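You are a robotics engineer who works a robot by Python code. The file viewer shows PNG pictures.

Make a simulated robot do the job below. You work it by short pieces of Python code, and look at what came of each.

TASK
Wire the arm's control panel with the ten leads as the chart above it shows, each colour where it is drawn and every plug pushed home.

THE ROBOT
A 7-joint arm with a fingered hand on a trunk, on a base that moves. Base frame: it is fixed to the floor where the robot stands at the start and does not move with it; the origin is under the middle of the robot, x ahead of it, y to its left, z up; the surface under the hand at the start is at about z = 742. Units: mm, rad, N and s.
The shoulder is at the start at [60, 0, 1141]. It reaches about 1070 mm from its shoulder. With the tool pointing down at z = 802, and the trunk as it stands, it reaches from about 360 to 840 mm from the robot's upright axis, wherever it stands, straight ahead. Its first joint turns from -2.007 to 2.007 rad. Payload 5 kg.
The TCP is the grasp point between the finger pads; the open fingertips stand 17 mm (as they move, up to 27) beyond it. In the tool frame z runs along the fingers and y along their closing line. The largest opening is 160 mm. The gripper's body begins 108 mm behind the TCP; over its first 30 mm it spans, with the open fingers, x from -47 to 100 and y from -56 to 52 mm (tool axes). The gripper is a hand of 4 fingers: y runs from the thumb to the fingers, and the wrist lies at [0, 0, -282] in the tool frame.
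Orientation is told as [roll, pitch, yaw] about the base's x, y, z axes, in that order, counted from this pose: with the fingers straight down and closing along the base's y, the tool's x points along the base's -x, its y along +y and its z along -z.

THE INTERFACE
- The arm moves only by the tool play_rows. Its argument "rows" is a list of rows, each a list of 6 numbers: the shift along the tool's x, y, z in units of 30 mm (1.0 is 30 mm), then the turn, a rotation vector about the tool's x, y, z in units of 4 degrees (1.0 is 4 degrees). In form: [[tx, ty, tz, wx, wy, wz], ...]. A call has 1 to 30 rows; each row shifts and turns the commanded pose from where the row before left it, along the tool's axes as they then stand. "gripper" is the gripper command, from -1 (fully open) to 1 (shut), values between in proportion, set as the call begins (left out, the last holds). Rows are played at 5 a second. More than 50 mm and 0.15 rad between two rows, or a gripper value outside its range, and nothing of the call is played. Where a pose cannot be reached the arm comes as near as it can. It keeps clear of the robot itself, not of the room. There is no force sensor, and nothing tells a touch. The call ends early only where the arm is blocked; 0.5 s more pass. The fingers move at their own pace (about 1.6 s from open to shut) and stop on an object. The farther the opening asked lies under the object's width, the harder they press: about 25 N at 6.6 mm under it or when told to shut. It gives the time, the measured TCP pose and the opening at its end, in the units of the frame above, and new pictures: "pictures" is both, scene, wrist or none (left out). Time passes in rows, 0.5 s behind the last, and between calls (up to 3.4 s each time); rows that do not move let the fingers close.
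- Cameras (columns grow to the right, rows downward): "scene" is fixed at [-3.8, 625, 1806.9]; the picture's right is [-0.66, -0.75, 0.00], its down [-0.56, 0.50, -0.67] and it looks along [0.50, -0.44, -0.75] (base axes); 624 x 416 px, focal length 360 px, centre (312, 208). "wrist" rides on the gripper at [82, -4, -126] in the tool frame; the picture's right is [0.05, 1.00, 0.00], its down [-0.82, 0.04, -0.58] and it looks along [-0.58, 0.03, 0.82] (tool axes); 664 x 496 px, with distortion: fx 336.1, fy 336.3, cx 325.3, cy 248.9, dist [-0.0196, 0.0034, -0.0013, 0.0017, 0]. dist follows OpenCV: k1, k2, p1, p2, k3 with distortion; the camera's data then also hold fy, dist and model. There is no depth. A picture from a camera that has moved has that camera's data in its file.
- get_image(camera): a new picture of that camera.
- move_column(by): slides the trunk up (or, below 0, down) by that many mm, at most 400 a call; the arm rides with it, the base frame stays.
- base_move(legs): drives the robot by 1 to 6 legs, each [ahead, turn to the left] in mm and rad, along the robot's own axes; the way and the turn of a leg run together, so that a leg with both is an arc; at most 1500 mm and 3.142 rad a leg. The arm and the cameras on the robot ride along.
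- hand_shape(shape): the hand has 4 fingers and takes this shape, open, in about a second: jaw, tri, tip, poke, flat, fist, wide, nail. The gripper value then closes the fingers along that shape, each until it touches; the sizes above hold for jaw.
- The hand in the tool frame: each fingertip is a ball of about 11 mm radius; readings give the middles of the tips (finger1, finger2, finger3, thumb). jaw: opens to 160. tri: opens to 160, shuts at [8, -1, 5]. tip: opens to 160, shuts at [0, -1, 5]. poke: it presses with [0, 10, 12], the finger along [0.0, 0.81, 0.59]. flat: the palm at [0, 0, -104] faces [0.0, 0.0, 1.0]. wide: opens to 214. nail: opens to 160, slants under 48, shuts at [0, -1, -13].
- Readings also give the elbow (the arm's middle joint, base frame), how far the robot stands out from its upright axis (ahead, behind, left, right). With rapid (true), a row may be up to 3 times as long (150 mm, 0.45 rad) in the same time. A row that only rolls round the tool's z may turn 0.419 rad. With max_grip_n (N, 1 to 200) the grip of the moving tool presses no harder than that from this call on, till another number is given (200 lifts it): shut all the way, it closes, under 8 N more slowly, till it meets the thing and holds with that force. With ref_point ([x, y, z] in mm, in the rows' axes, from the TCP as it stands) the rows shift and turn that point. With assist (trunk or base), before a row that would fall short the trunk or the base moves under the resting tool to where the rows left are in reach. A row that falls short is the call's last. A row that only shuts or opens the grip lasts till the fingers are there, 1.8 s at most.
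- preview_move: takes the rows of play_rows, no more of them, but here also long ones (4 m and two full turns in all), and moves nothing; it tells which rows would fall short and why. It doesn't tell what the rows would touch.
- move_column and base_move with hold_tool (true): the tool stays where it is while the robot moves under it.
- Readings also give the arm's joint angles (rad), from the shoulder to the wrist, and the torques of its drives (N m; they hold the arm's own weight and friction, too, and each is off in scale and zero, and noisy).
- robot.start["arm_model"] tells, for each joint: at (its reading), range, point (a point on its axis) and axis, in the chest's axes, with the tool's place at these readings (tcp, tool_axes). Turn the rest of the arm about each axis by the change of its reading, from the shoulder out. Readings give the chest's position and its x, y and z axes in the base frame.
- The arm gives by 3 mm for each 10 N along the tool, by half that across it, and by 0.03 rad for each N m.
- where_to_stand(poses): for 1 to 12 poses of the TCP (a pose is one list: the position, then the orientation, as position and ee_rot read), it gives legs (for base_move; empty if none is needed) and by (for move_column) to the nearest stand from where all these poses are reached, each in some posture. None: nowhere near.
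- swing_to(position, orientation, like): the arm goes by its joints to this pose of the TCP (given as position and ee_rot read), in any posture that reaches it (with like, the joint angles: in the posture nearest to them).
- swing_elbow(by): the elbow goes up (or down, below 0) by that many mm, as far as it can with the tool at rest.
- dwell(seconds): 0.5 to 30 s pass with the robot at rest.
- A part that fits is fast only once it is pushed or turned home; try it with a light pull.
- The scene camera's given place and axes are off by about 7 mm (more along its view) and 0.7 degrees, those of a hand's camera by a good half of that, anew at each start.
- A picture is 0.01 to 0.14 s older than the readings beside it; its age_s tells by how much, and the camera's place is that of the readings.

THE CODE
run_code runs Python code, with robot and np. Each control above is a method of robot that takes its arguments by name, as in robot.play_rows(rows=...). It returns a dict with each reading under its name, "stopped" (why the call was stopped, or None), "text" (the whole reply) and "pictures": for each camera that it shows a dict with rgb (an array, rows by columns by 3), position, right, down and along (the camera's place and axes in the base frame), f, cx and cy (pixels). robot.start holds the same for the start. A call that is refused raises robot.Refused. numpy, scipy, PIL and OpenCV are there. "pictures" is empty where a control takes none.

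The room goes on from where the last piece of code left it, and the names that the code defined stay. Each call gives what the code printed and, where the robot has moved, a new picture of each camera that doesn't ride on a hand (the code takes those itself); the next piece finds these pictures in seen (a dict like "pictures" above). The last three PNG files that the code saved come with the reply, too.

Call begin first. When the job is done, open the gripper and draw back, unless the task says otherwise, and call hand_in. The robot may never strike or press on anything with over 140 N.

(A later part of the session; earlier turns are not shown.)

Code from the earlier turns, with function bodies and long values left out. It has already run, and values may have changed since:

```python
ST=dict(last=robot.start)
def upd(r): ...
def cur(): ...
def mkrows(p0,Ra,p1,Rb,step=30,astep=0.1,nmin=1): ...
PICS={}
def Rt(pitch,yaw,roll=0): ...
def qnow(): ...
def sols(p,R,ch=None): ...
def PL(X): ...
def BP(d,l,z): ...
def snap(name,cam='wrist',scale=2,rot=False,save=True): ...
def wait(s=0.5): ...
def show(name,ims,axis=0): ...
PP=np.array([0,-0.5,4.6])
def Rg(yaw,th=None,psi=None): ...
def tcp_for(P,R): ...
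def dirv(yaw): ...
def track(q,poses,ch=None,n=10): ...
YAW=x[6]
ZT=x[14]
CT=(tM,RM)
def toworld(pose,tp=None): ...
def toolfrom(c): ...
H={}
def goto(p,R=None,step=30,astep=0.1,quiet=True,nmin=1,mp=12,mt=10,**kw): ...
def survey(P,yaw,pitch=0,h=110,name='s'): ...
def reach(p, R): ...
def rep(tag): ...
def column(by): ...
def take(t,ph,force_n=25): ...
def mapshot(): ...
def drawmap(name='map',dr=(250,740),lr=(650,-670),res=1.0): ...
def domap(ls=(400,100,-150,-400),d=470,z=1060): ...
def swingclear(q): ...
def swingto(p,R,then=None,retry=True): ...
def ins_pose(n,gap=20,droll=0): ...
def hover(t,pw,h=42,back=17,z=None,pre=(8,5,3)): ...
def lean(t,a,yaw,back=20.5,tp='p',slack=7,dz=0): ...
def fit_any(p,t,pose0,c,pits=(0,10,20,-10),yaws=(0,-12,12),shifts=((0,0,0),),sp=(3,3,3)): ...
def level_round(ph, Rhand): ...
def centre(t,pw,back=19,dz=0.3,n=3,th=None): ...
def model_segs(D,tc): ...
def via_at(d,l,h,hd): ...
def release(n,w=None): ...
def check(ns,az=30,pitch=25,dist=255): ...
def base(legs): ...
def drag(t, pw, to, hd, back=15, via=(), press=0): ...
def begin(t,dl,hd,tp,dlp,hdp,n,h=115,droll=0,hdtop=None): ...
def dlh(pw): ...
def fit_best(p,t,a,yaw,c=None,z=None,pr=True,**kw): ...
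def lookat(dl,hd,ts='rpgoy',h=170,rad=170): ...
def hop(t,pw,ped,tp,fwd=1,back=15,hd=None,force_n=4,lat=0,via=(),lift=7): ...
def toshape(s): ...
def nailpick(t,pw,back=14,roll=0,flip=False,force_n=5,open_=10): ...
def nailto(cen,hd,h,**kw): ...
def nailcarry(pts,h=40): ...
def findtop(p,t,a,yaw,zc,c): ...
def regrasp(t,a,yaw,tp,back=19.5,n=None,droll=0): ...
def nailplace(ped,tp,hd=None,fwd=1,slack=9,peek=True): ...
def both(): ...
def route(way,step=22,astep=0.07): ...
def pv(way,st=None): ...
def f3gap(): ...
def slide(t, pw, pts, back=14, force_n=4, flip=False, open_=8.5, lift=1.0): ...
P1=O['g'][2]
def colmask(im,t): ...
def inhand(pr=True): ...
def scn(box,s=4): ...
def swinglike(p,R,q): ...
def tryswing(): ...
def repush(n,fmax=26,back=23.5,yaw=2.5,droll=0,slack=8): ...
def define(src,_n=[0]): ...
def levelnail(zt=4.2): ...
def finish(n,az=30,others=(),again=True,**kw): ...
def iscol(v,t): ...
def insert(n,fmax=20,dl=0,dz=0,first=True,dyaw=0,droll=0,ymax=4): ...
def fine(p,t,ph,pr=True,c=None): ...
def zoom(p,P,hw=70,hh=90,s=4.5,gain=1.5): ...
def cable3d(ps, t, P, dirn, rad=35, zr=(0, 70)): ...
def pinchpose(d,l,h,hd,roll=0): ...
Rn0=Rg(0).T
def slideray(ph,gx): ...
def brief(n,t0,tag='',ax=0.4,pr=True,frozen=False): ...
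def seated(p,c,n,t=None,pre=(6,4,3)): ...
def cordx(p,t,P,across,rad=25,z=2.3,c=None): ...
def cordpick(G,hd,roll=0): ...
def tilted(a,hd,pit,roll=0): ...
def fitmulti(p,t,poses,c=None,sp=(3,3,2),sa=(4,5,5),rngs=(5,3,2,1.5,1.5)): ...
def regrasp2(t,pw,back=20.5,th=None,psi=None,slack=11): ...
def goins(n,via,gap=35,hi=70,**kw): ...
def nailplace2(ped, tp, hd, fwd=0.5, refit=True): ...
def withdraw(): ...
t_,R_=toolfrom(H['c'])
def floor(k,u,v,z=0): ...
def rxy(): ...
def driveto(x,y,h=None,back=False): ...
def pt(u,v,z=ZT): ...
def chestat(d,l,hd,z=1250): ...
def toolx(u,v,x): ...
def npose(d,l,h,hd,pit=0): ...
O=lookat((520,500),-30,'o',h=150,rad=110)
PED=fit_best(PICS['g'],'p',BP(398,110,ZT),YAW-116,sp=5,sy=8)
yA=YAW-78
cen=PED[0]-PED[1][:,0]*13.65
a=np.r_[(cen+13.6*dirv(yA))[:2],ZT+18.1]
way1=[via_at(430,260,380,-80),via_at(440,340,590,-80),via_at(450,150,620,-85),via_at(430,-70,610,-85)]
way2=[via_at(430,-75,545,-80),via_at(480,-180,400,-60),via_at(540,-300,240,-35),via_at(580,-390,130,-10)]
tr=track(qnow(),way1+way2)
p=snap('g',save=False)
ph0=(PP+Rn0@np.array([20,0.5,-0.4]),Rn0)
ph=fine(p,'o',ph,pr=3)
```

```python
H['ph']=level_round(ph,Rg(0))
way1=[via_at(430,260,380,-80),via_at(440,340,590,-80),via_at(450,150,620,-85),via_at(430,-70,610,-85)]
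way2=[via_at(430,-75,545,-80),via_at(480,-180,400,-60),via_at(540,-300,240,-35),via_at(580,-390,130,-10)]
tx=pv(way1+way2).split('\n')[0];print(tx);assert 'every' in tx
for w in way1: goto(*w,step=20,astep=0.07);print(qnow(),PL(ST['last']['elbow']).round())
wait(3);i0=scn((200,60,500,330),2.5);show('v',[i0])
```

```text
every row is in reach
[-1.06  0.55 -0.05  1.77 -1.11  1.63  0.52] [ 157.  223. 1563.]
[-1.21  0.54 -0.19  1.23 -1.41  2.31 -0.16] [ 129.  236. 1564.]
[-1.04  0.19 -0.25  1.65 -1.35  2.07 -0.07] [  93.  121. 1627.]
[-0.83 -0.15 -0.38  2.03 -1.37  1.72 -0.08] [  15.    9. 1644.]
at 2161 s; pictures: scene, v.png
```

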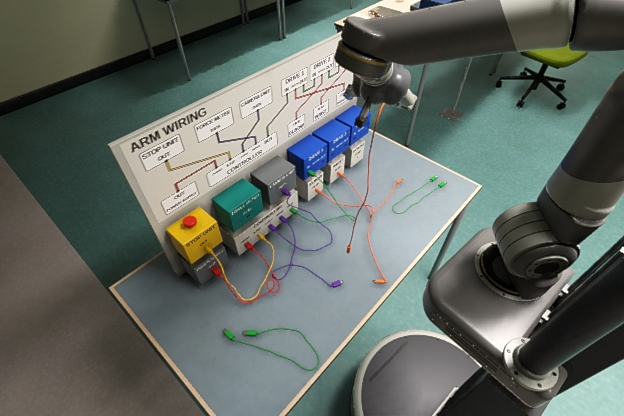

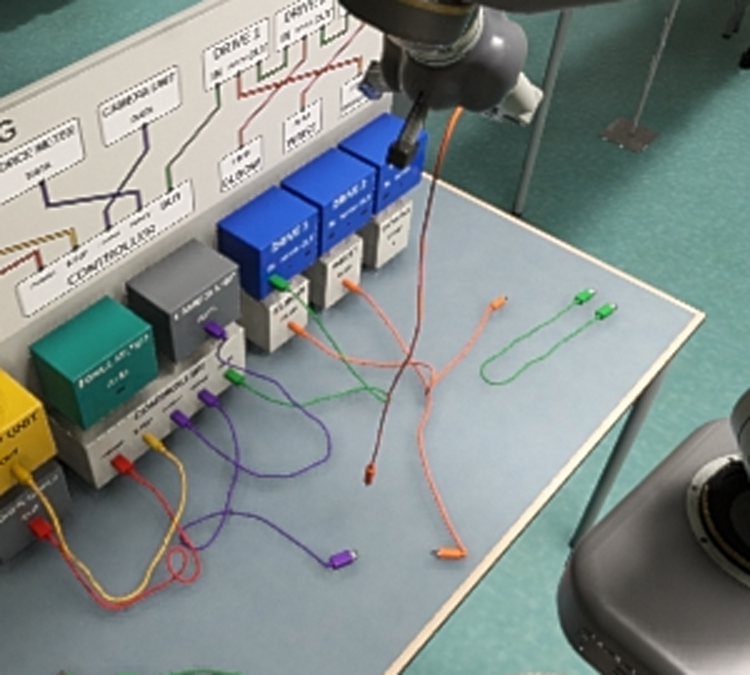

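```python
for w in way2: goto(*w,step=18,astep=0.07);print(qnow(),PL(ST['last']['elbow']).round())
goins('shoulder',[via_at(585,-395,125,-5)],hi=50,droll=28)
t_,R_=toolfrom(H['c']);print(PL(t_+R_@np.array(ST['last']['fingertips'][2])))
```

```text
[-0.83 -0.15 -0.39  2.21 -1.34  1.48  0.1 ] [  17.    9. 1640.]
[-0.6   0.06 -0.64  2.47 -1.71  0.56  0.59] [  80.   39. 1640.]
[ 1.35  0.89  0.9   2.26 -2.87  0.69  0.46] [  88. -270. 1481.]
[ 1.4   1.26  0.79  1.72 -2.49 -0.02 -0.23] [  74. -340. 1345.]
Traceback (most recent call last):
  File "code246", line 2, in <module>
    goins('shoulder',[via_at(585,-395,125,-5)],hi=50,droll=28)
    ~~~~~^^^^^^^^^^^^^^^^^^^^^^^^^^^^^^^^^^^^^^^^^^^^^^^^^^^^^
  File "code215", line 5, in goins
    carry(n,gap=gap,hi=hi,**kw);H['ph']=fine(PICS['g'],H['t'],H['ph'],pr=2);status(n,H['t'],H['ph'],H['c']);both();print('f3',f3gap())
    ~~~~~^^^^^^^^^^^^^^^^^^^^^^
  File "code74", line 11, in carry
    if 'every row' not in tx: raise Exception(tx)
                              ^^^^^^^^^^^^^^^^^^^
Exception: would fall short: row 5 (row 5: the arm is stretched; short by 36.0 mm and 0.0 rad; the last pose is in reach with the trunk moved by -100.0 mm; with assist the robot looks for a place from which the rows are in reach)
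at 2177 s; pictures: scene
```

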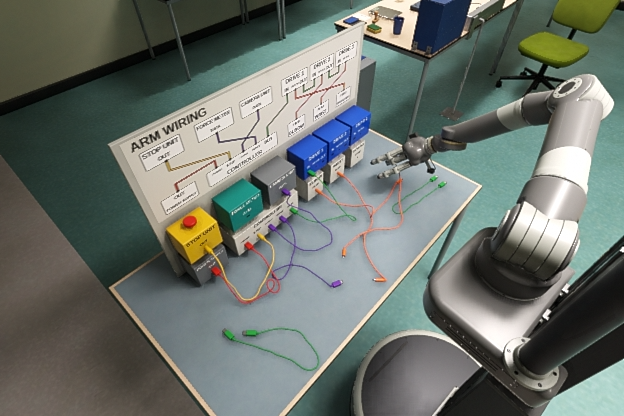

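```python
r=upd(robot.move_column(by=-130,hold_tool=True));print(r['stopped'],cur()[0]-ST['cmd'][0],qnow(),r['chest position']);ST['cmd']=cur()
upd(robot.swing_elbow(by=100));print(qnow())
goins('shoulder',[via_at(585,-395,125,-5)],hi=50,droll=28)
t_,R_=toolfrom(H['c']);print(PL(t_+R_@np.array(ST['last']['fingertips'][2])))
```

```text
None [ 0.26 -0.94  1.01] [ 1.3   0.92  0.65  1.73 -2.32 -0.35 -0.02] [-43.4, 35.0, 1123.7]
[ 1.07  0.83  0.34  1.73 -1.83 -0.54 -0.27]
q [ 0.93  1.35  0.26  0.94 -1.94 -1.19  0.55]
hand d [-2.2  0.   0.3 -0.  -4.7 -0.1] sd [0.6 0.1 0.1 0.1 0.2 0.2] n 49 37 mad 0.15 tips [[-18.0, 14.2, 1.1], [-17.8, -14.9, 0.6], [-0.1, 87.7, 28.0]]
nloc 25 tip rel socket (in,left,up) [-37.19  -1.63   3.43] roll,pitch,yaw [27.8  4.3 -2.1]
fine 24.4 49 37 (0, 0) dyaw -0.0 tip shift [-0.3 -0.   0.1] tips [[-17.7, 14.3, 1.0], [-17.5, -14.9, 0.5]]
fine 24.4 49 37 (-2.5, 0) dyaw -0.0 tip shift [-0.3 -0.1  0.1] tips [[-17.7, 14.3, 1.0], [-17.5, -14.9, 0.5]]
tip rel socket (in,left,up) [-37.46  -1.68   3.44] roll,pitch,yaw [27.8  4.2 -2.1]
f3 60
[ 672.98 -334.98  856.76]
at 2185 s; pictures: scene, v.png
```

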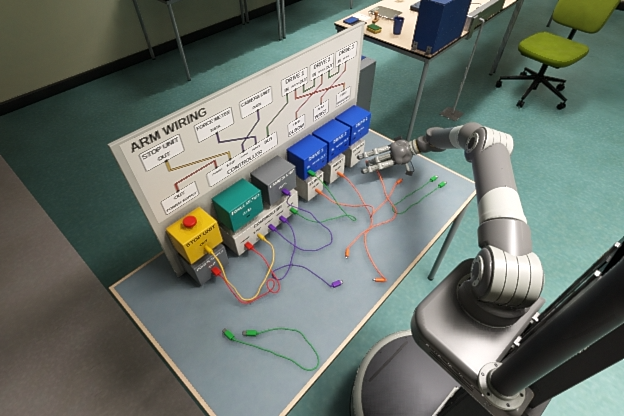

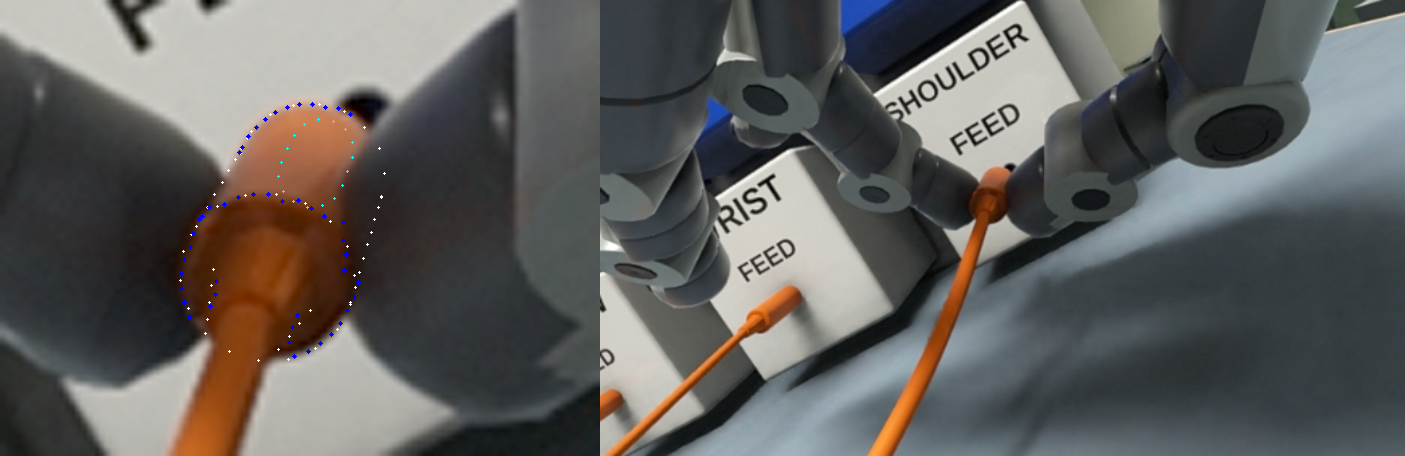

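```python
H['ph']=slideray(H['ph'],-19.2);finish('shoulder',az=-30,droll=26,ymax=0)
```

```text
s tip [-8.5  0.5 -0.5] py [-0.3 -0. ] F 0 lag 0.9 gx -19.2 f3 56 n 14
3 tip [-0.6  0.2 -0.2] py [-0.4  0.2] F 0 lag 0.7 gx -19.2 f3 48 n 12
4 tip [ 1.8 -0.   0.2] py [-0.6  0.7] F -0 lag 1.2 gx -19.2 f3 45 n 10
5 tip [3.2 0.2 0.2] py [-1.3  1.6] F -3 lag 0.4 gx -19.3 f3 44 n 10
6 tip [4.5 0.4 0.1] py [-1.5  1.3] F -4 lag -0.5 gx -19.3 f3 43 n 10
7 tip [5.3 0.3 0.2] py [-0.9  1.2] F -5 lag -1.8 gx -19.3 f3 42 n 9
8 tip [7.4 0.5 0.1] py [0.1 0.7] F -8 lag -2.6 gx -20.0 f3 41 n 8
9 tip [8.  0.5 0.1] py [-0.9  1.4] F -11 lag -4.0 gx -19.9 f3 40 n 8
10 tip [11.4  0.7 -0.2] py [-1.8  1.5] F -10 lag -3.1 gx -20.2 f3 37 n 7
11 tip [12.8  0.7 -0.1] py [-0.1  0.6] F -12 lag -4.0 gx -20.2 f3 36 n 7
12 tip [13.1  0.8 -0.1] py [0.3 0.4] F -15 lag -6.0 gx -20.3 f3 36 n 7
13 tip [12.7  0.7  0.1] py [0.3 0.6] F -20 lag -7.8 gx -19.5 f3 35 n 7
14 tip [12.1  0.5  0.2] py [0.4 0.4] F -25 lag -9.4 gx -18.4 f3 35 n 7
shoulder op 8.0 push (N,mm) [(3, 0.3), (9, 0.3), (13, 0.5), (19, 0.9), (22, 1.1), (24, 1.4), (28, 2.2)] f3 15
shoulder seated d [ 0.1 -0.7  0.4 -0.   1.   1.4] sd 0.5 15 9
at 2221 s; pictures: scene, rp.png, v.png
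```

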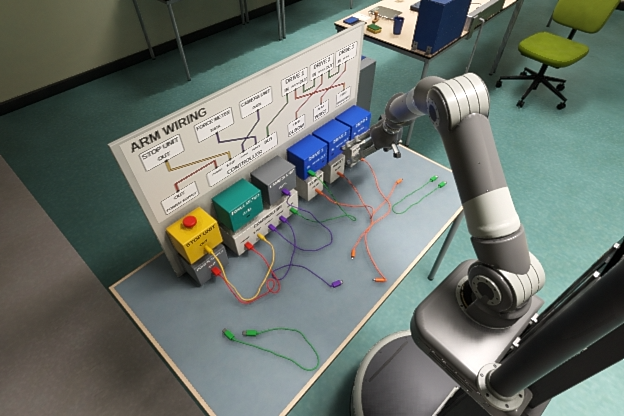

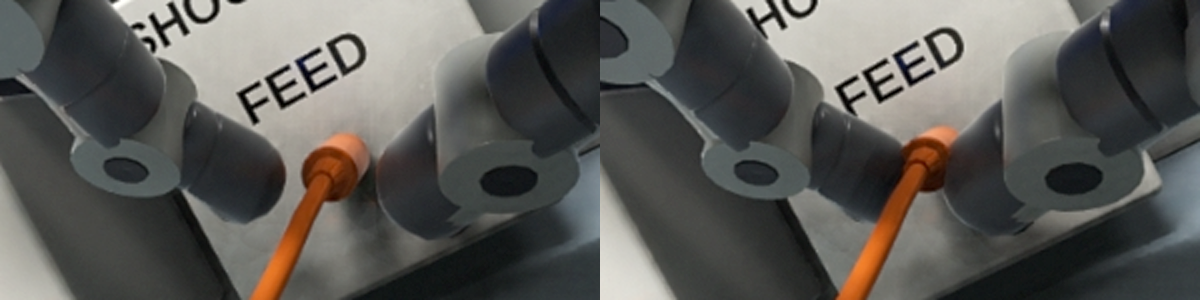

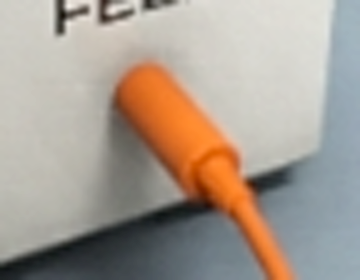

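```python
goto(ST['cmd'][0]+BP(-60,40,30));column(100);domap(ls=(420,130,-150,-420))
```

```text
column [-43.4, 36.4, 1217.8] [ 0.25 -0.02 -0.69]
swung [ 0.53  0.81 -0.27  1.22 -2.57 -1.64  1.56] cost 3.4
at 2241 s; pictures: scene, map.png
```

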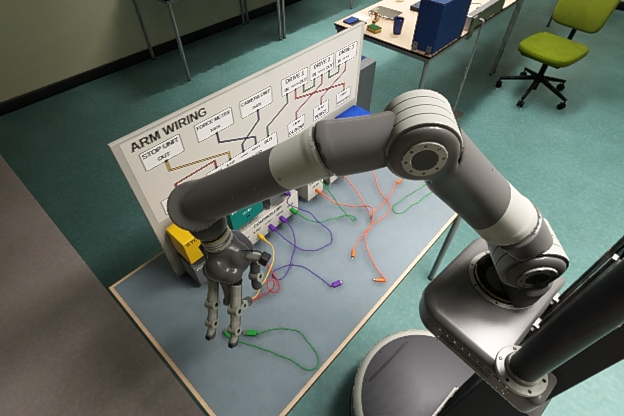

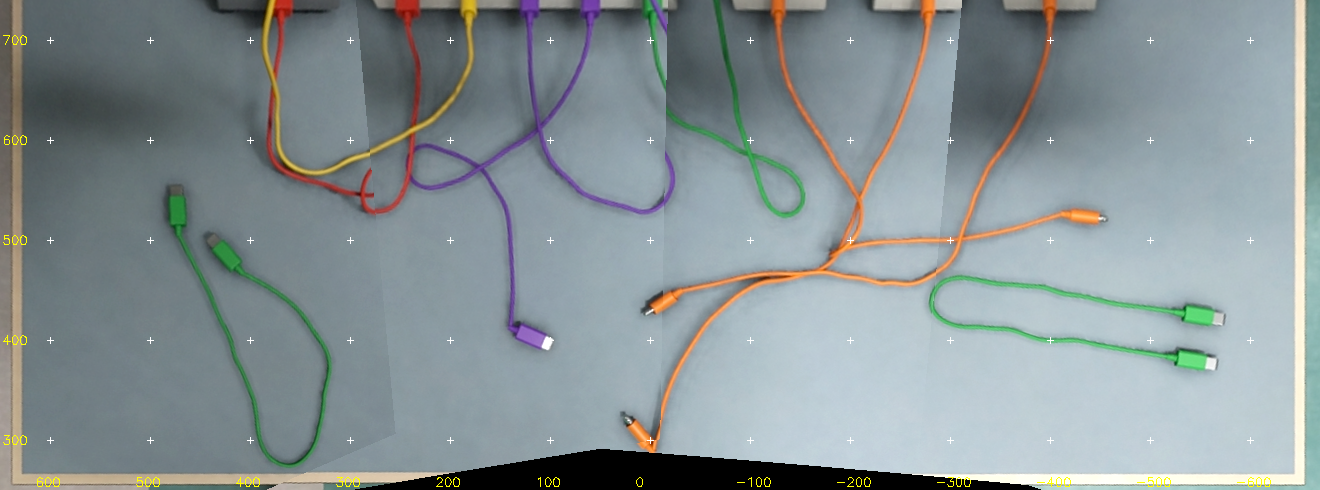

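```python
swingto(*survey(BP(510,445,ZT),YAW+25,-12,150),then=[(tcp_for(BP(485,422,ZT+15),Rt(0,YAW+43)),Rt(0,YAW+43)),(tcp_for(BP(520,468,ZT+19),Rg(YAW+25)),Rg(YAW+25))])
O=lookat((510,445),25,'g',h=150,rad=90);gs=sorted(O['g'],key=lambda q:PL(q[0])[1]);P1,P2=gs[0],gs[-1]
goto(BP(490,428,ZT+100),Rt(0,YAW+43));nailpick('g',P1,back=15,force_n=7);inhand()
a,yA=nailplace2(P2,'g',25)
```

```text
Traceback (most recent call last):
  File "code250", line 1, in <module>
    swingto(*survey(BP(510,445,ZT),YAW+25,-12,150),then=[(tcp_for(BP(485,422,ZT+15),Rt(0,YAW+43)),Rt(0,YAW+43)),(tcp_for(BP(520,468,ZT+19),Rg(YAW+25)),Rg(YAW+25))])
    ~~~~~~~^^^^^^^^^^^^^^^^^^^^^^^^^^^^^^^^^^^^^^^^^^^^^^^^^^^^^^^^^^^^^^^^^^^^^^^^^^^^^^^^^^^^^^^^^^^^^^^^^^^^^^^^^^^^^^^^^^^^^^^^^^^^^^^^^^^^^^^^^^^^^^^^^^^^^^^^^
  File "code78", line 23, in swingto
    goto(ST['cmd'][0]+BP(min(0,520-ST['cmd'][0]@NP),0,120));return swingto(p,R,then,retry=retry-1 if retry is not True else 1)
                                                                   ~~~~~~~^^^^^^^^^^^^^^^^^^^^^^^^^^^^^^^^^^^^^^^^^^^^^^^^^^^^
  File "code78", line 23, in swingto
    goto(ST['cmd'][0]+BP(min(0,520-ST['cmd'][0]@NP),0,120));return swingto(p,R,then,retry=retry-1 if retry is not True else 1)
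                                                                   ~~~~~~~^^^^^^^^^^^^^^^^^^^^^^^^^^^^^^^^^^^^^^^^^^^^^^^^^^^^
  File "code78", line 22, in swingto
    if not retry: raise Exception('no safe swing')
                  ^^^^^^^^^^^^^^^^^^^^^^^^^^^^^^^^
Exception: no safe swing
at 2244 s; pictures: scene
```

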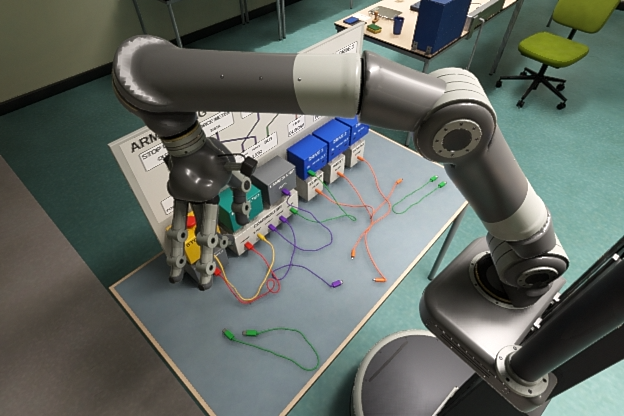

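```python
def posture(P,R,sel=lambda q:q[5]>0):
    qs=[q for q in sols(P,R) if sel(q)];qs.sort(key=lambda q:np.abs(q-qnow()).sum()+3*abs(q[2]))
    for q in qs:
        if swingclear(q): return swinglike(P,R,q)
    raise Exception('none %s'%qs)
goto(BP(320,330,ZT+420),Rt(0,YAW+25));posture(BP(320,330,ZT+330),Rt(0,YAW+25))
O=lookat((510,445),25,'g',h=150,rad=90);gs=sorted(O['g'],key=lambda q:PL(q[0])[1]);P1,P2=gs[0],gs[-1]
goto(BP(490,428,ZT+100),Rt(0,YAW+43));nailpick('g',P1,back=15,force_n=7);inhand()
a,yA=nailplace2(P2,'g',25)
```

```text
swung [-0.83  0.18  0.06  2.14 -0.27  0.96 -1.46]
plug g [494.6 430.8   5.9] hd 41.6 n 36 32
plug g [541.8 471.3   6.3] hd 0.8 n 34 27
plug g [492.2 431.4   9.3] hd 41.7 n 59 50
nail h [14.2 11.4 12.8] F 5 opening 12.1
in hand rpy [-0.5  1.4 42.5] tips [[-15.4, 17.4, 3.7], [-15.3, -17.7, 5.2]] op 12.1
plug g [540.7 471.2   6.2] hd 2.5 n 49 33
at 2275 s; pictures: scene, s.png, pl.png
```

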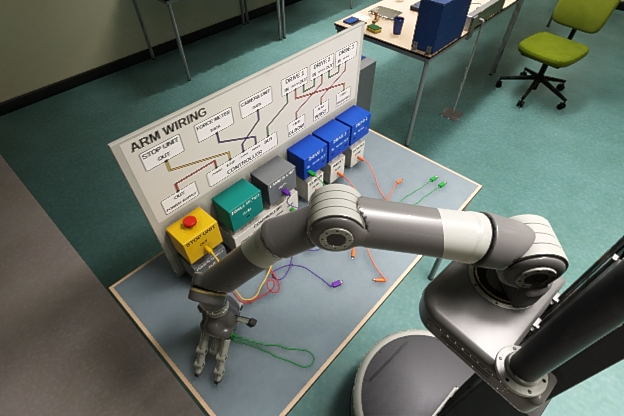

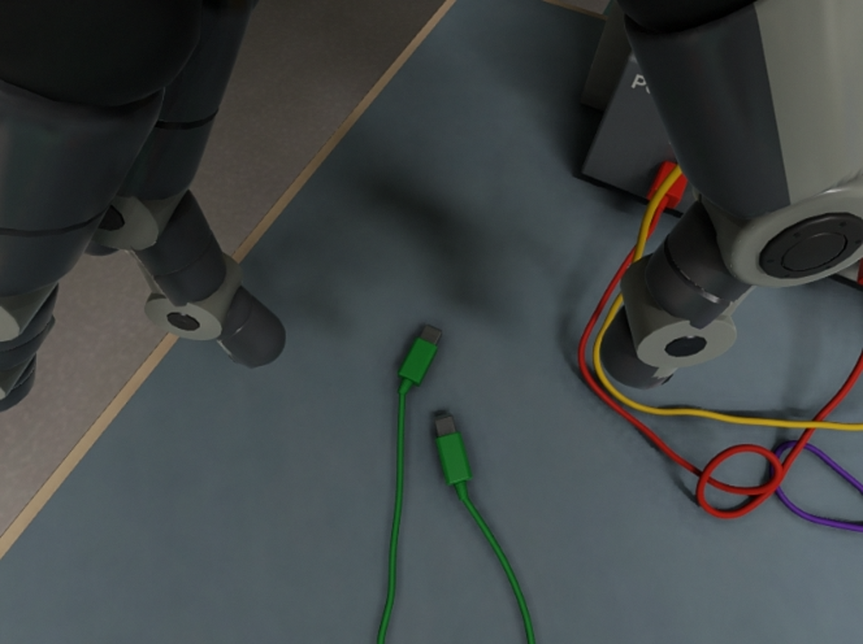

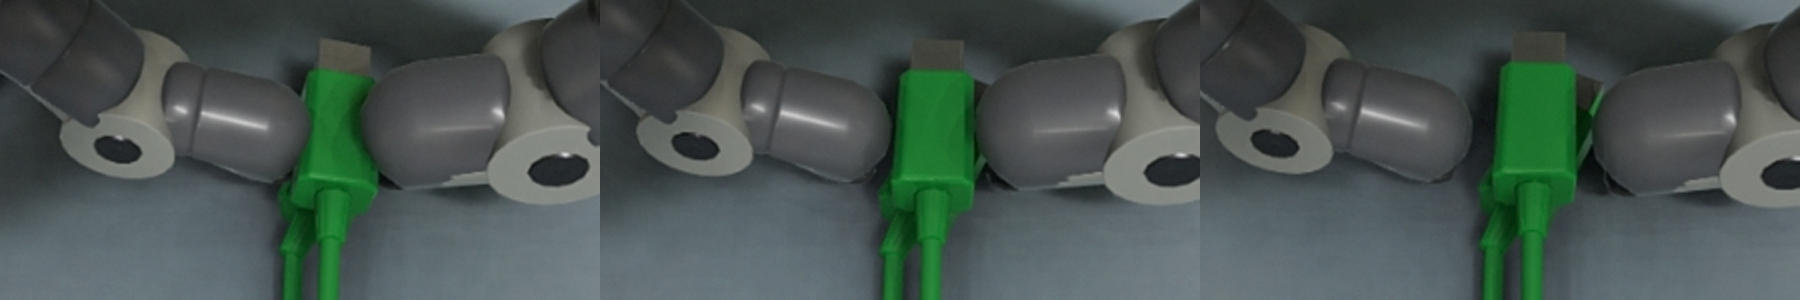

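```python
withdraw();pw,ph=regrasp('g',a,yA,'g',back=21);print(qnow())
```

```text
top [539.  477.3  20.7] hd 25.1 pitch 2.7 52 43
tips [[-21.5, 25.5, 2.9], [-18.5, -25.5, -0.8]] 55 51
[-1.06  1.17 -0.21  1.88  0.3  -0.8  -0.99]
at 2288 s; pictures: scene, v.png
```

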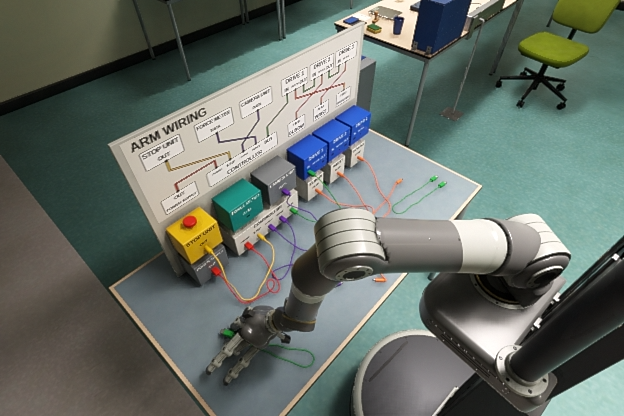

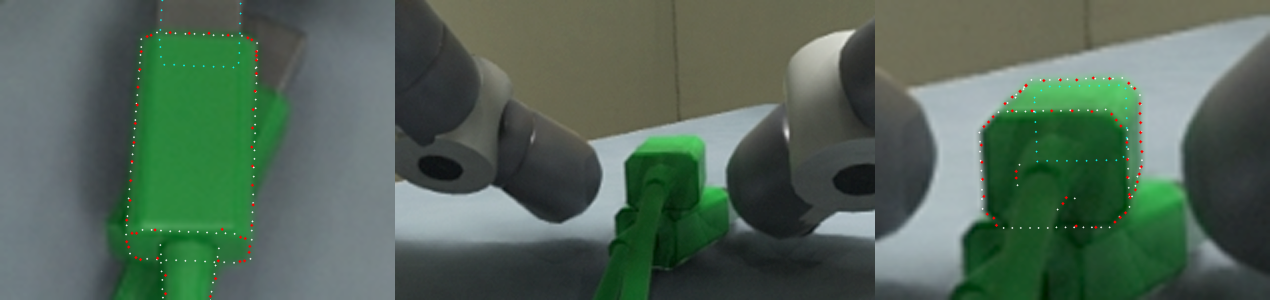

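```python
take('g',ph);H['ph']=fine(PICS['g'],'g',H['ph'])
way1=[via_at(500,440,200,-10),via_at(480,410,400,-50),via_at(480,400,600,-70),via_at(450,120,625,-90),via_at(360,-250,615,-115)]
way2=[via_at(360,-250,550,-110),via_at(440,-230,420,-75),via_at(520,-190,270,-35),via_at(570,-175,190,-5)]
tx=pv(way1+way2).split('\n')[0];print(tx);assert 'every' in tx
for w in way1: goto(*w,step=20,astep=0.07);print(qnow(),PL(ST['last']['elbow']).round())
wait(3);i0=scn((200,60,500,330),2.5);show('v',[i0])
```

```text
opening 13.5
hand d [-0.5 -0.7  1.   1.1 -0.8  1.7] sd [0.5 0.1 0.1 0.7 0.2 0.3] n 42 35 mad 0.19 tips [[-20.8, 15.0, 0.5], [-19.5, -16.5, -0.9], [-6.3, 104.4, 29.7]]
fine 25.8 44 37 (0, -2) dyaw -0.0 tip shift [-0.2 -0.   0. ] tips [[-20.6, 15.0, 0.4], [-19.3, -16.5, -0.9]]
every row is in reach
[-1.54  0.81 -0.49  1.96  1.96 -0.47 -2.09] [  78.  330. 1460.]
[-1.22  0.62 -0.09  1.49  2.87 -1.61 -2.05] [ 134.  266. 1509.]
STOPPED None ['out of reach, approached as far as the arm can: row 5 (row 5: joint 5 at its end (1 is at the shoulder); short by 12.0 mm and 0.017 rad)']
at [ 472.84  424.95 1224.9 ] err [  -0.4     3.56 -118.96] q [-0.63  0.78  0.89  1.29  2.86 -2.41 -1.45]
Traceback (most recent call last):
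  File "code253", line 5, in <module>
    for w in way1: goto(*w,step=20,astep=0.07);print(qnow(),PL(ST['last']['elbow']).round())
                   ~~~~^^^^^^^^^^^^^^^^^^^^^^^
  File "code64", line 31, in goto
    if ST['bad']: raise Exception('move fell short')
                  ^^^^^^^^^^^^^^^^^^^^^^^^^^^^^^^^^^
Exception: move fell short
at 2300 s; pictures: scene
```

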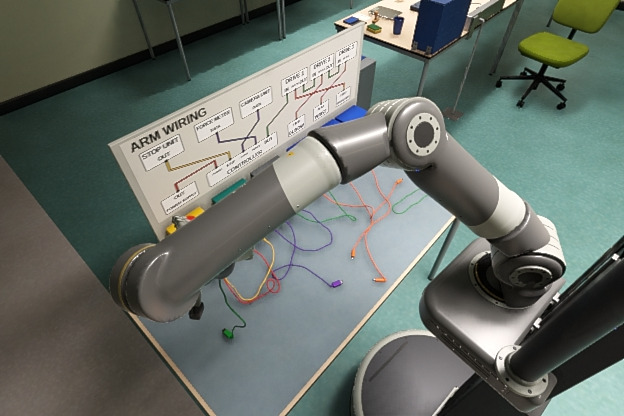

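```python
column(135);print(dlh(toworld(H['ph'],ST['cmd'])),toworld(H['ph'],ST['cmd'])[0][2]-ZT,qnow())
cands=dict(a=[via_at(480,300,620,-65),via_at(470,50,620,-85),via_at(360,-250,615,-115),via_at(360,-250,550,-110),via_at(440,-230,420,-75),via_at(520,-190,270,-35),via_at(570,-175,190,-5)],
 b=[via_at(500,300,620,-55),via_at(520,50,620,-60),via_at(400,-250,615,-80),via_at(380,-250,550,-80),via_at(440,-230,420,-60),via_at(520,-190,270,-35),via_at(570,-175,190,-5)],
 c=[via_at(500,300,620,-70),via_at(470,50,620,-100),via_at(350,-220,615,-135),via_at(350,-220,550,-130),via_at(440,-230,420,-90),via_at(520,-190,270,-45),via_at(570,-175,190,-5)])
def pvf(way,step=22,astep=0.07):
    # preview with the coarsest rows that fit one call
    for st,an in((45,0.14),(70,0.2),(100,0.28),(140,0.35)):
        rows=[];pa,Ra=ST['cmd']
        for pb,Rb in way: rows+=mkrows(pa,Ra,pb,Rb,st,an);pa,Ra=pb,Rb
        if len(rows)<=30: break
    return robot.preview_move(rows=rows)['text'].split('\n')[0][:150]
for k,w in cands.items(): print(k,pvf(w))
```

```text
column [-43.5, 35.8, 1353.1] [-1.8  1.  -0.5]
((np.float64(483.98020894506016), np.float64(405.4821737418596)), np.float64(-57.79210327496378)) 616.0356586066229 [-0.62  0.78  0.9   1.29  2.86 -2.42 -1.44]
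a would fall short: row 1, 2, 3, 4, 5 (row 1: joint 5 at its end (1 is at the shoulder); short by 25.0 mm and 0.035 rad; another posture of the arm reac
b every row is in reach
c would fall short: row 1, 2, 3, 4, 5, 6, 7, 8, 9, 10, 11, 12, 13, 14 (row 1: joint 5 at its end (1 is at the shoulder); short by 44.0 mm and 0.087 rad;
at 2303 s; pictures: scene
```

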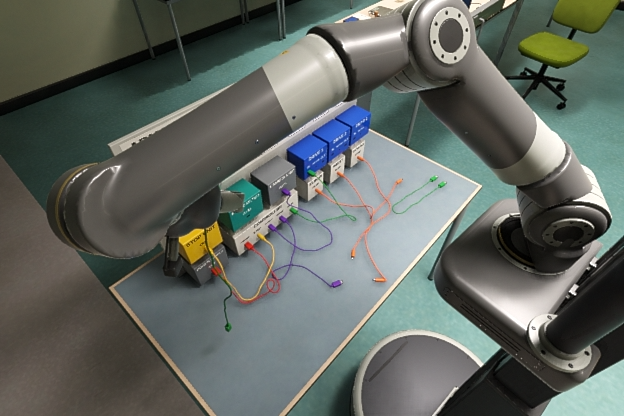

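```python
def walk(way,step=20):
    for i,w in enumerate(way):
        tx=pvf([w])
        if 'every' not in tx: raise Exception('leg %d: %s'%(i,tx))
        goto(*w,step=step,astep=0.07);print(i,qnow(),PL(ST['last']['elbow']).round())
walk([via_at(490,300,650,-52),via_at(500,50,650,-58),via_at(400,-250,630,-80)]);wait(3)
walk([via_at(375,-255,605,-80),via_at(375,-255,550,-80),via_at(440,-230,420,-60),via_at(520,-190,270,-35)]);show('v',[scn((280,100,500,320),3)])
```

```text
0 [-0.19  0.57  1.17  1.67  2.71 -2.2  -1.66] [ 238.   87. 1667.]
1 [ 0.85  0.49  1.77  2.09  2.5  -1.9  -1.94] [ 153.  -86. 1701.]
2 [ 1.62  0.84  2.    2.3   2.33 -2.07 -1.96] [  14. -246. 1622.]
0 [ 1.69  0.88  2.02  2.4   2.29 -2.05 -1.94] [  -6. -254. 1610.]
1 [ 1.61  0.91  1.86  2.47  2.15 -2.   -1.84] [  17. -269. 1600.]
2 [ 1.45  1.26  1.5   2.56  1.58 -1.96 -1.99] [  67. -334. 1466.]
3 [ 1.44  1.56  1.15  2.42  0.85 -1.51 -2.52] [  70. -353. 1326.]
at 2327 s; pictures: scene, v.png
```

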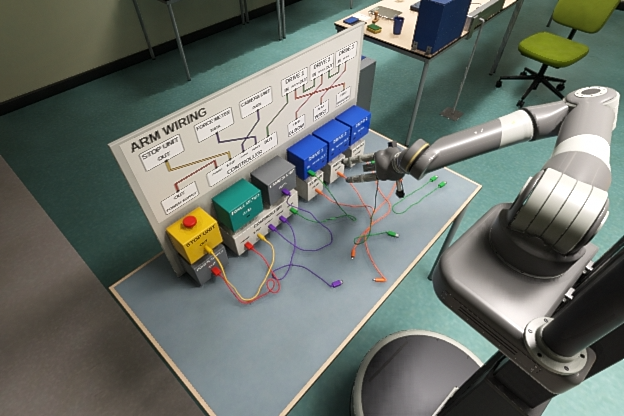

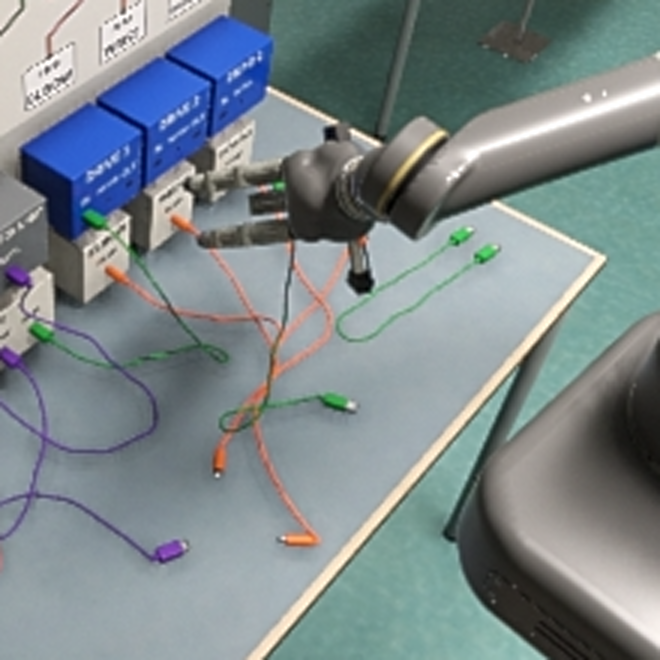

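```python
def trunk(by):
    r=upd(robot.move_column(by=by,hold_tool=True));print('trunk',r['stopped'],(cur()[0]-ST['cmd'][0]).round(1),qnow(),r['chest position']);ST['cmd']=cur()
walk([via_at(560,-175,220,-10)]);trunk(-120);upd(robot.swing_elbow(by=200));print(qnow())
goins('d1out',[via_at(575,-172,190,-3)])
```

```text
0 [ 1.38  1.38  0.92  2.23  0.41 -0.75 -2.8 ] [  87. -347. 1397.]
trunk None [-1.1  1.2 -1.6] [ 1.42  1.04  1.08  2.35  0.62 -0.61 -2.79] [-42.6, 34.1, 1230.5]
[ 0.82  0.61  0.4   2.35 -0.27 -0.58 -1.51]
q [ 0.74  0.88  0.43  1.96 -0.54 -0.38 -1.49]
hand d [ 2.   0.3 -0.4 -0.6 -2.5 -0.7] sd [0.5 0.1 0.1 0.7 0.2 0.3] n 41 34 mad 0.20 tips [[-22.0, 15.8, 0.8], [-21.2, -16.9, -0.6], [-7.5, 102.7, 29.5]]
nloc 44 tip rel socket (in,left,up) [-31.25  -0.05   0.93] roll,pitch,yaw [-0.6  2.5 -0.8]
fine 23.5 41 34 (0, 0) dyaw -0.0 tip shift [ 0.2  0.  -0. ] tips [[-22.2, 15.8, 0.8], [-21.3, -16.9, -0.6]]
fine 23.5 41 34 (-2.5, 0) dyaw -0.0 tip shift [ 0.2  0.  -0. ] tips [[-22.2, 15.8, 0.8], [-21.3, -16.9, -0.6]]
tip rel socket (in,left,up) [-31.07  -0.04   0.91] roll,pitch,yaw [-0.6  2.6 -0.9]
f3 40.447620065094725
at 2338 s; pictures: scene, v.png
```

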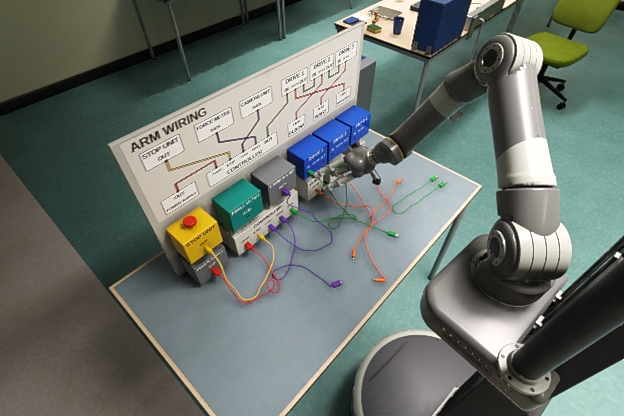

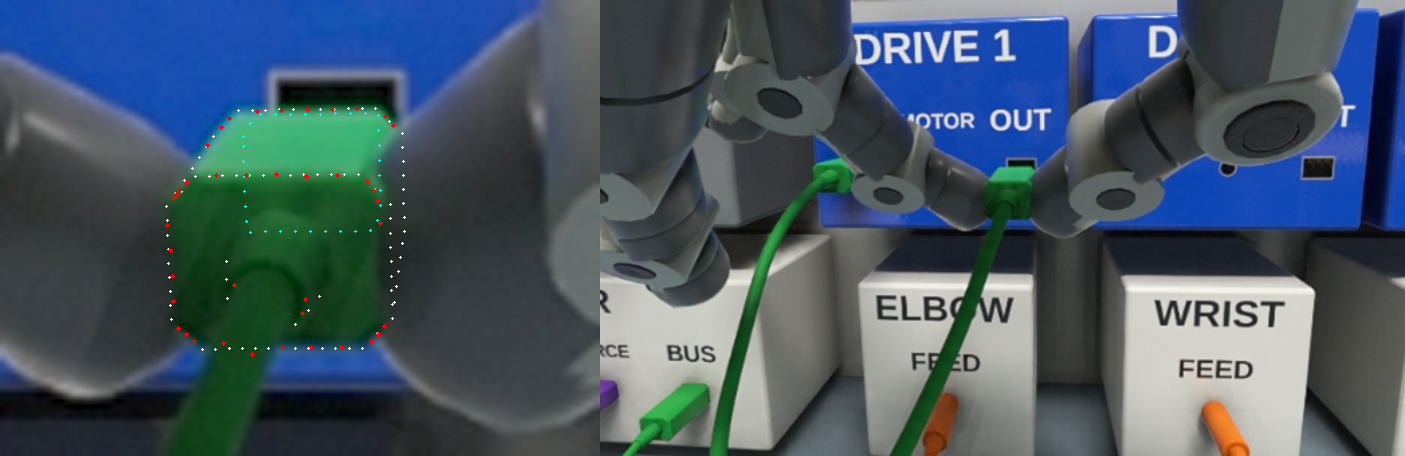

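```python
finish('d1out',az=25,others=['d1in'],dyaw=0.7,ymax=3)
```

```text
s tip [-9.9 -0.4  0.2] py [0.  0.4] F 0 lag 0.7 gx -21.8 f3 20 n 40
4 tip [-0.8 -0.2  1.1] py [0.6 0.3] F -1 lag 1.8 gx -21.8 f3 11 n 42
5 tip [-0.8 -0.   1. ] py [0.6 0.3] F -1 lag 1.8 gx -21.8 f3 11 n 42
6 tip [-1.1  0.4 -0.4] py [-0.2  0.4] F -0 lag 1.5 gx -21.8 f3 12 n 42
7 tip [ 0.6  0.2 -0.8] py [-0.2  0.5] F 0 lag 1.2 gx -21.8 f3 10 n 40
8 tip [ 2.1 -0.4  0.8] py [1.4 0.4] F -1 lag 0.6 gx -21.7 f3 8 n 41
9 tip [ 3.3 -0.2  0.6] py [ 1.3 -0. ] F -3 lag -0.3 gx -21.5 f3 7 n 40
10 tip [ 5.7 -0.2  0.2] py [0.9 0.4] F -3 lag 0.1 gx -21.4 f3 5 n 39
11 tip [6.6 0.1 0.1] py [0.5 1.7] F -4 lag -1.0 gx -21.2 f3 5 n 39
12 tip [ 7.5  0.3 -0. ] py [0.5 2.7] F -7 lag -2.1 gx -21.0 f3 6 n 39
13 tip [7.9 0.6 0. ] py [0.8 3.7] F -8 lag -3.5 gx -20.6 f3 6 n 39
14 tip [10.4  0.5  0.1] py [1.  3.2] F -8 lag -2.9 gx -20.2 f3 4 n 39
15 tip [11.2  0.4  0.2] py [0.8 3. ] F -8 lag -3.7 gx -19.7 f3 2 n 37
16 tip [11.5  0.5  0.1] py [0.5 2.8] F -13 lag -5.6 gx -19.2 f3 2 n 36
17 tip [12.2  0.8 -0. ] py [0.5 2.9] F -17 lag -7.4 gx -20.1 f3 1 n 37
18 tip [11.9  0.6  0.1] py [0.8 1.8] F -20 lag -9.0 gx -19.2 f3 1 n 36
d1out op 12.6 push (N,mm) [(5, 0.3), (9, 0.5), (12, 0.6), (15, 1.0), (19, 1.3), (21, 1.4), (24, 1.7), (29, 2.0)] f3 3
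swung [ 0.55  0.67  0.28  1.71  0.18  0.61 -2.88] cost 4.6
d1out seated d [ 0.1 -0.1  0.   0.3  0.7  0.9] sd 0.3 44 23
d1in seated d [-0.3 -0.1 -0.1  0.1 -0.2  0.4] sd 0.3 39 32
at 2372 s; pictures: scene, rp.png, v.png
```

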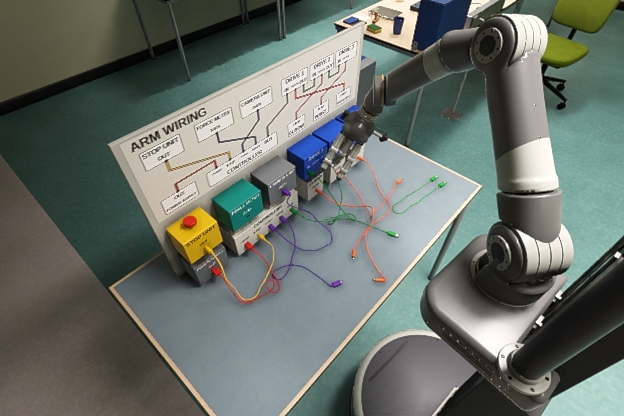

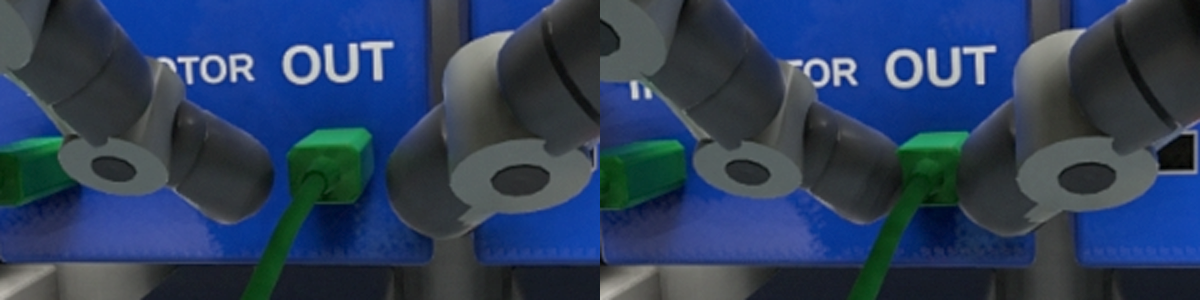

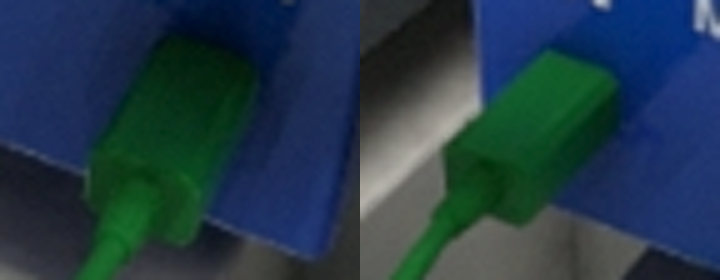

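```python
goto(ST['cmd'][0]+BP(-100,60,50));reach(np.array([400,30,1080.]),Rt(0,0))
driveto(-290,-130,back=True);driveto(-85,-130,0.03);domap(ls=(100,-150,-400))
```

```text
base [-284.0, -129.9, 0.59] None [86.0, 115.1, 1078.5]
base [-91.3, -129.4, 0.035] None [356.2, -119.0, 1079.0]
swung [ 0.49  0.65  0.07  1.49 -0.52  1.5  -2.11] cost 1.5
at 2398 s; pictures: scene, map.png
```

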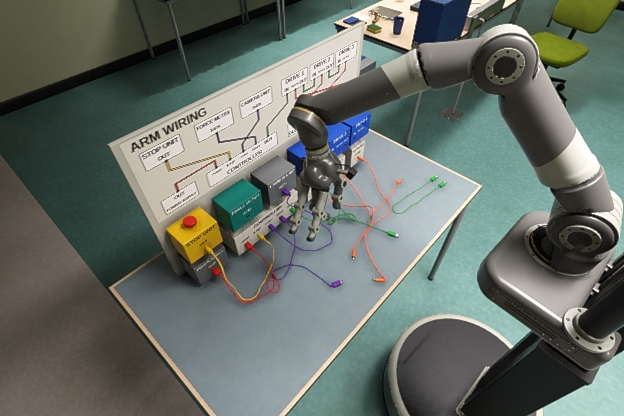

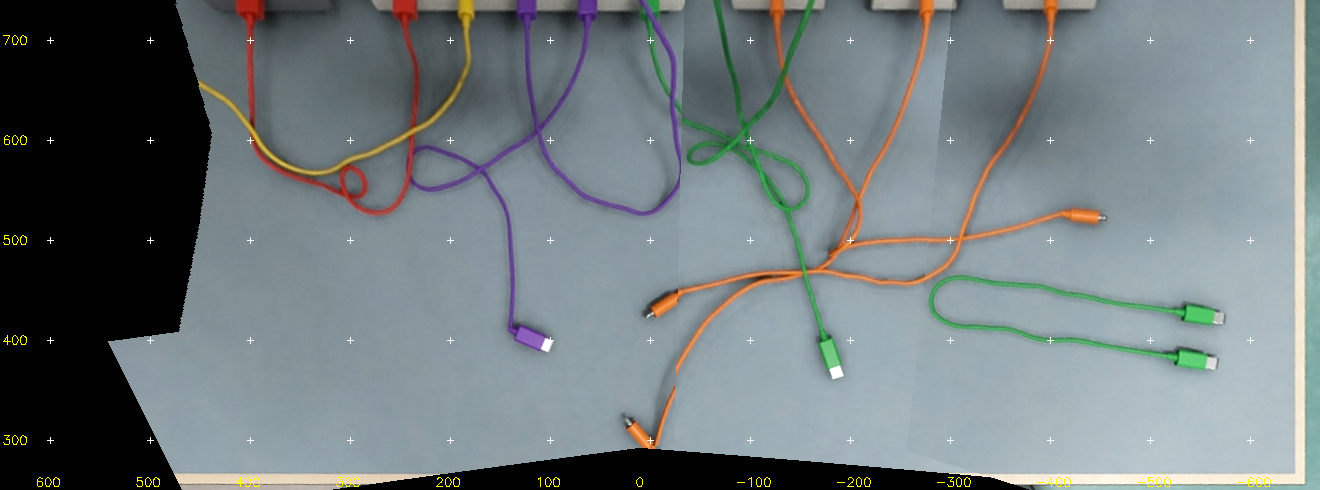

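```python
O=lookat((400,-550),-95,'g',h=150,rad=80);gs=sorted(O['g'],key=lambda q:PL(q[0])[0]);P2,P1=gs[0],gs[-1]
goto(BP(382,-545,ZT+100),Rt(0,YAW-95));P2=slide('g',P2,[((352,-598),-103)]);print(qnow())
nailpick('g',P1,back=15,force_n=7);inhand()
a,yA=nailplace2(P2,'g',-105)
```

```text
plug g [ 421.7 -557.8    6.7] hd -99.4 n 36 28
plug g [ 377.2 -550.7    6.4] hd -99.5 n 36 28
plug g [ 378.3 -551.2    9.1] hd -99.2 n 55 44
slide opening 11.3
plug g [ 349.6 -596.3    7.7] hd -104.0 n 53 44
[ 0.65  1.07 -0.21  1.49  0.14  0.71 -1.04]
plug g [ 422.6 -558.7    8.2] hd -98.9 n 56 46
nail h [12.9  9.7 12.2] F 4 opening 11.8
in hand rpy [  2.    0.7 -99.4] tips [[-14.4, 16.9, 3.0], [-14.2, -18.5, 6.7]] op 11.8
plug g [ 351.6 -596.1    7.5] hd -104.1 n 55 39
at 2433 s; pictures: scene, s.png, v.png, pl.png
```

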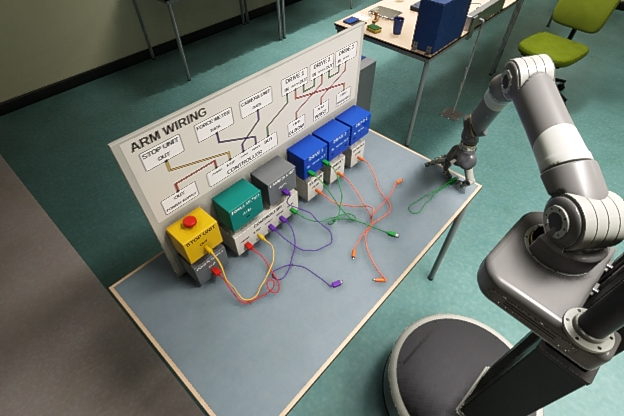

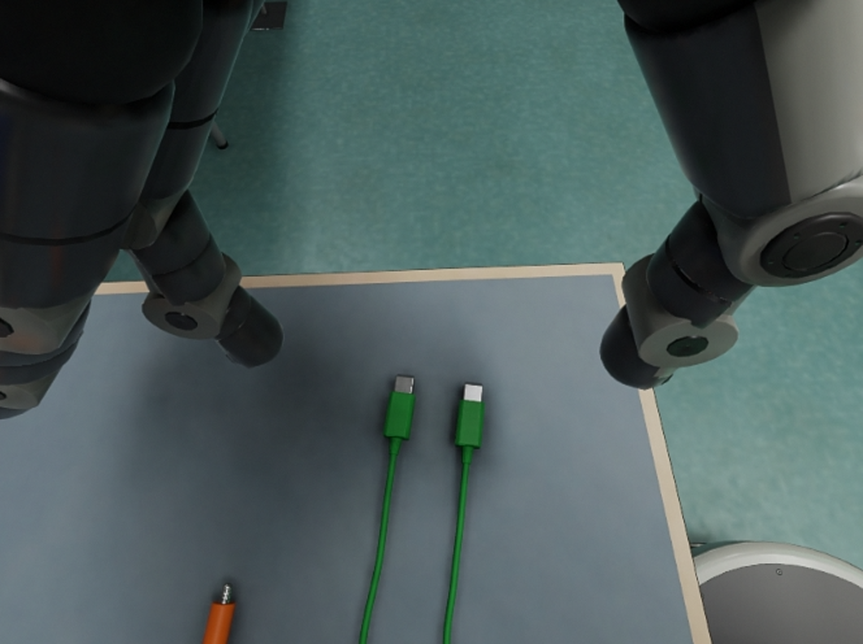

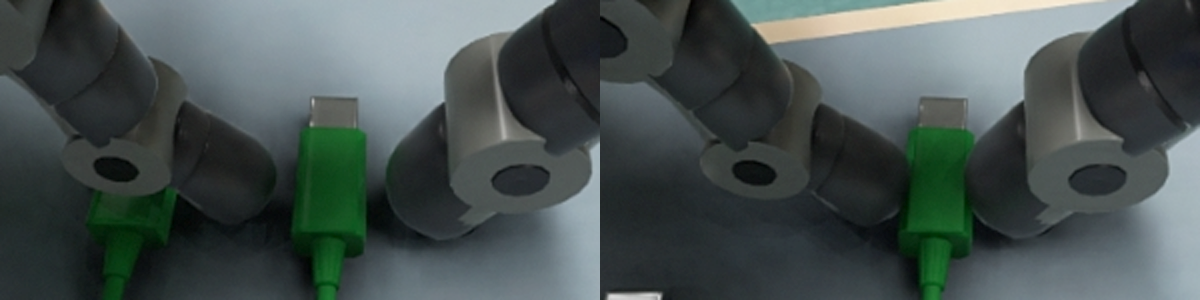

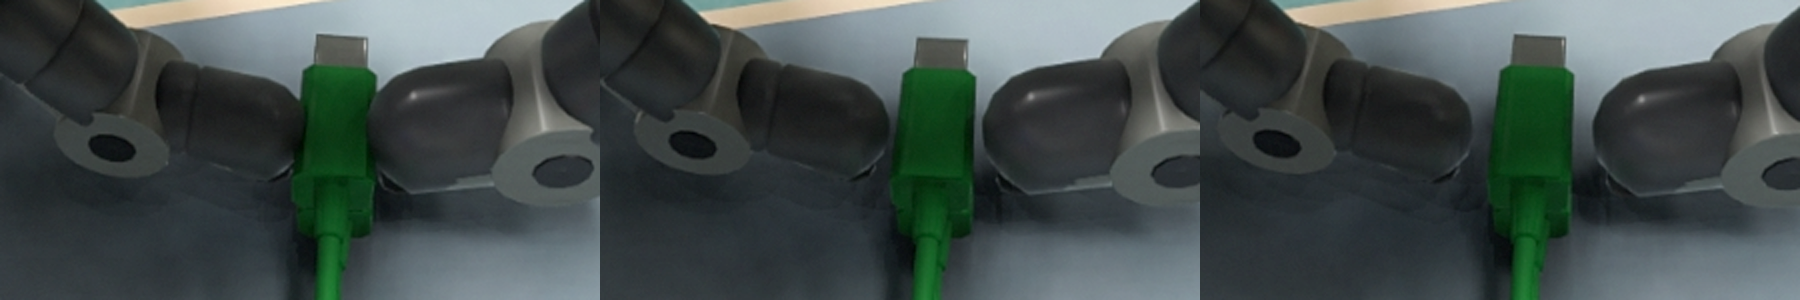

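```python
withdraw();pw,ph=regrasp('g',a,yA,'g',back=21,n='d3in');print(qnow())
```

```text
top [ 351.1 -596.6   19.5] hd -105.5 pitch 2.5 50 39
tips [[-22.2, 23.9, 1.4], [-18.6, -26.4, -2.2]] 56 45
[-0.27  1.53 -0.84  1.77  0.47  0.06 -0.21]
at 2445 s; pictures: scene, v.png
```

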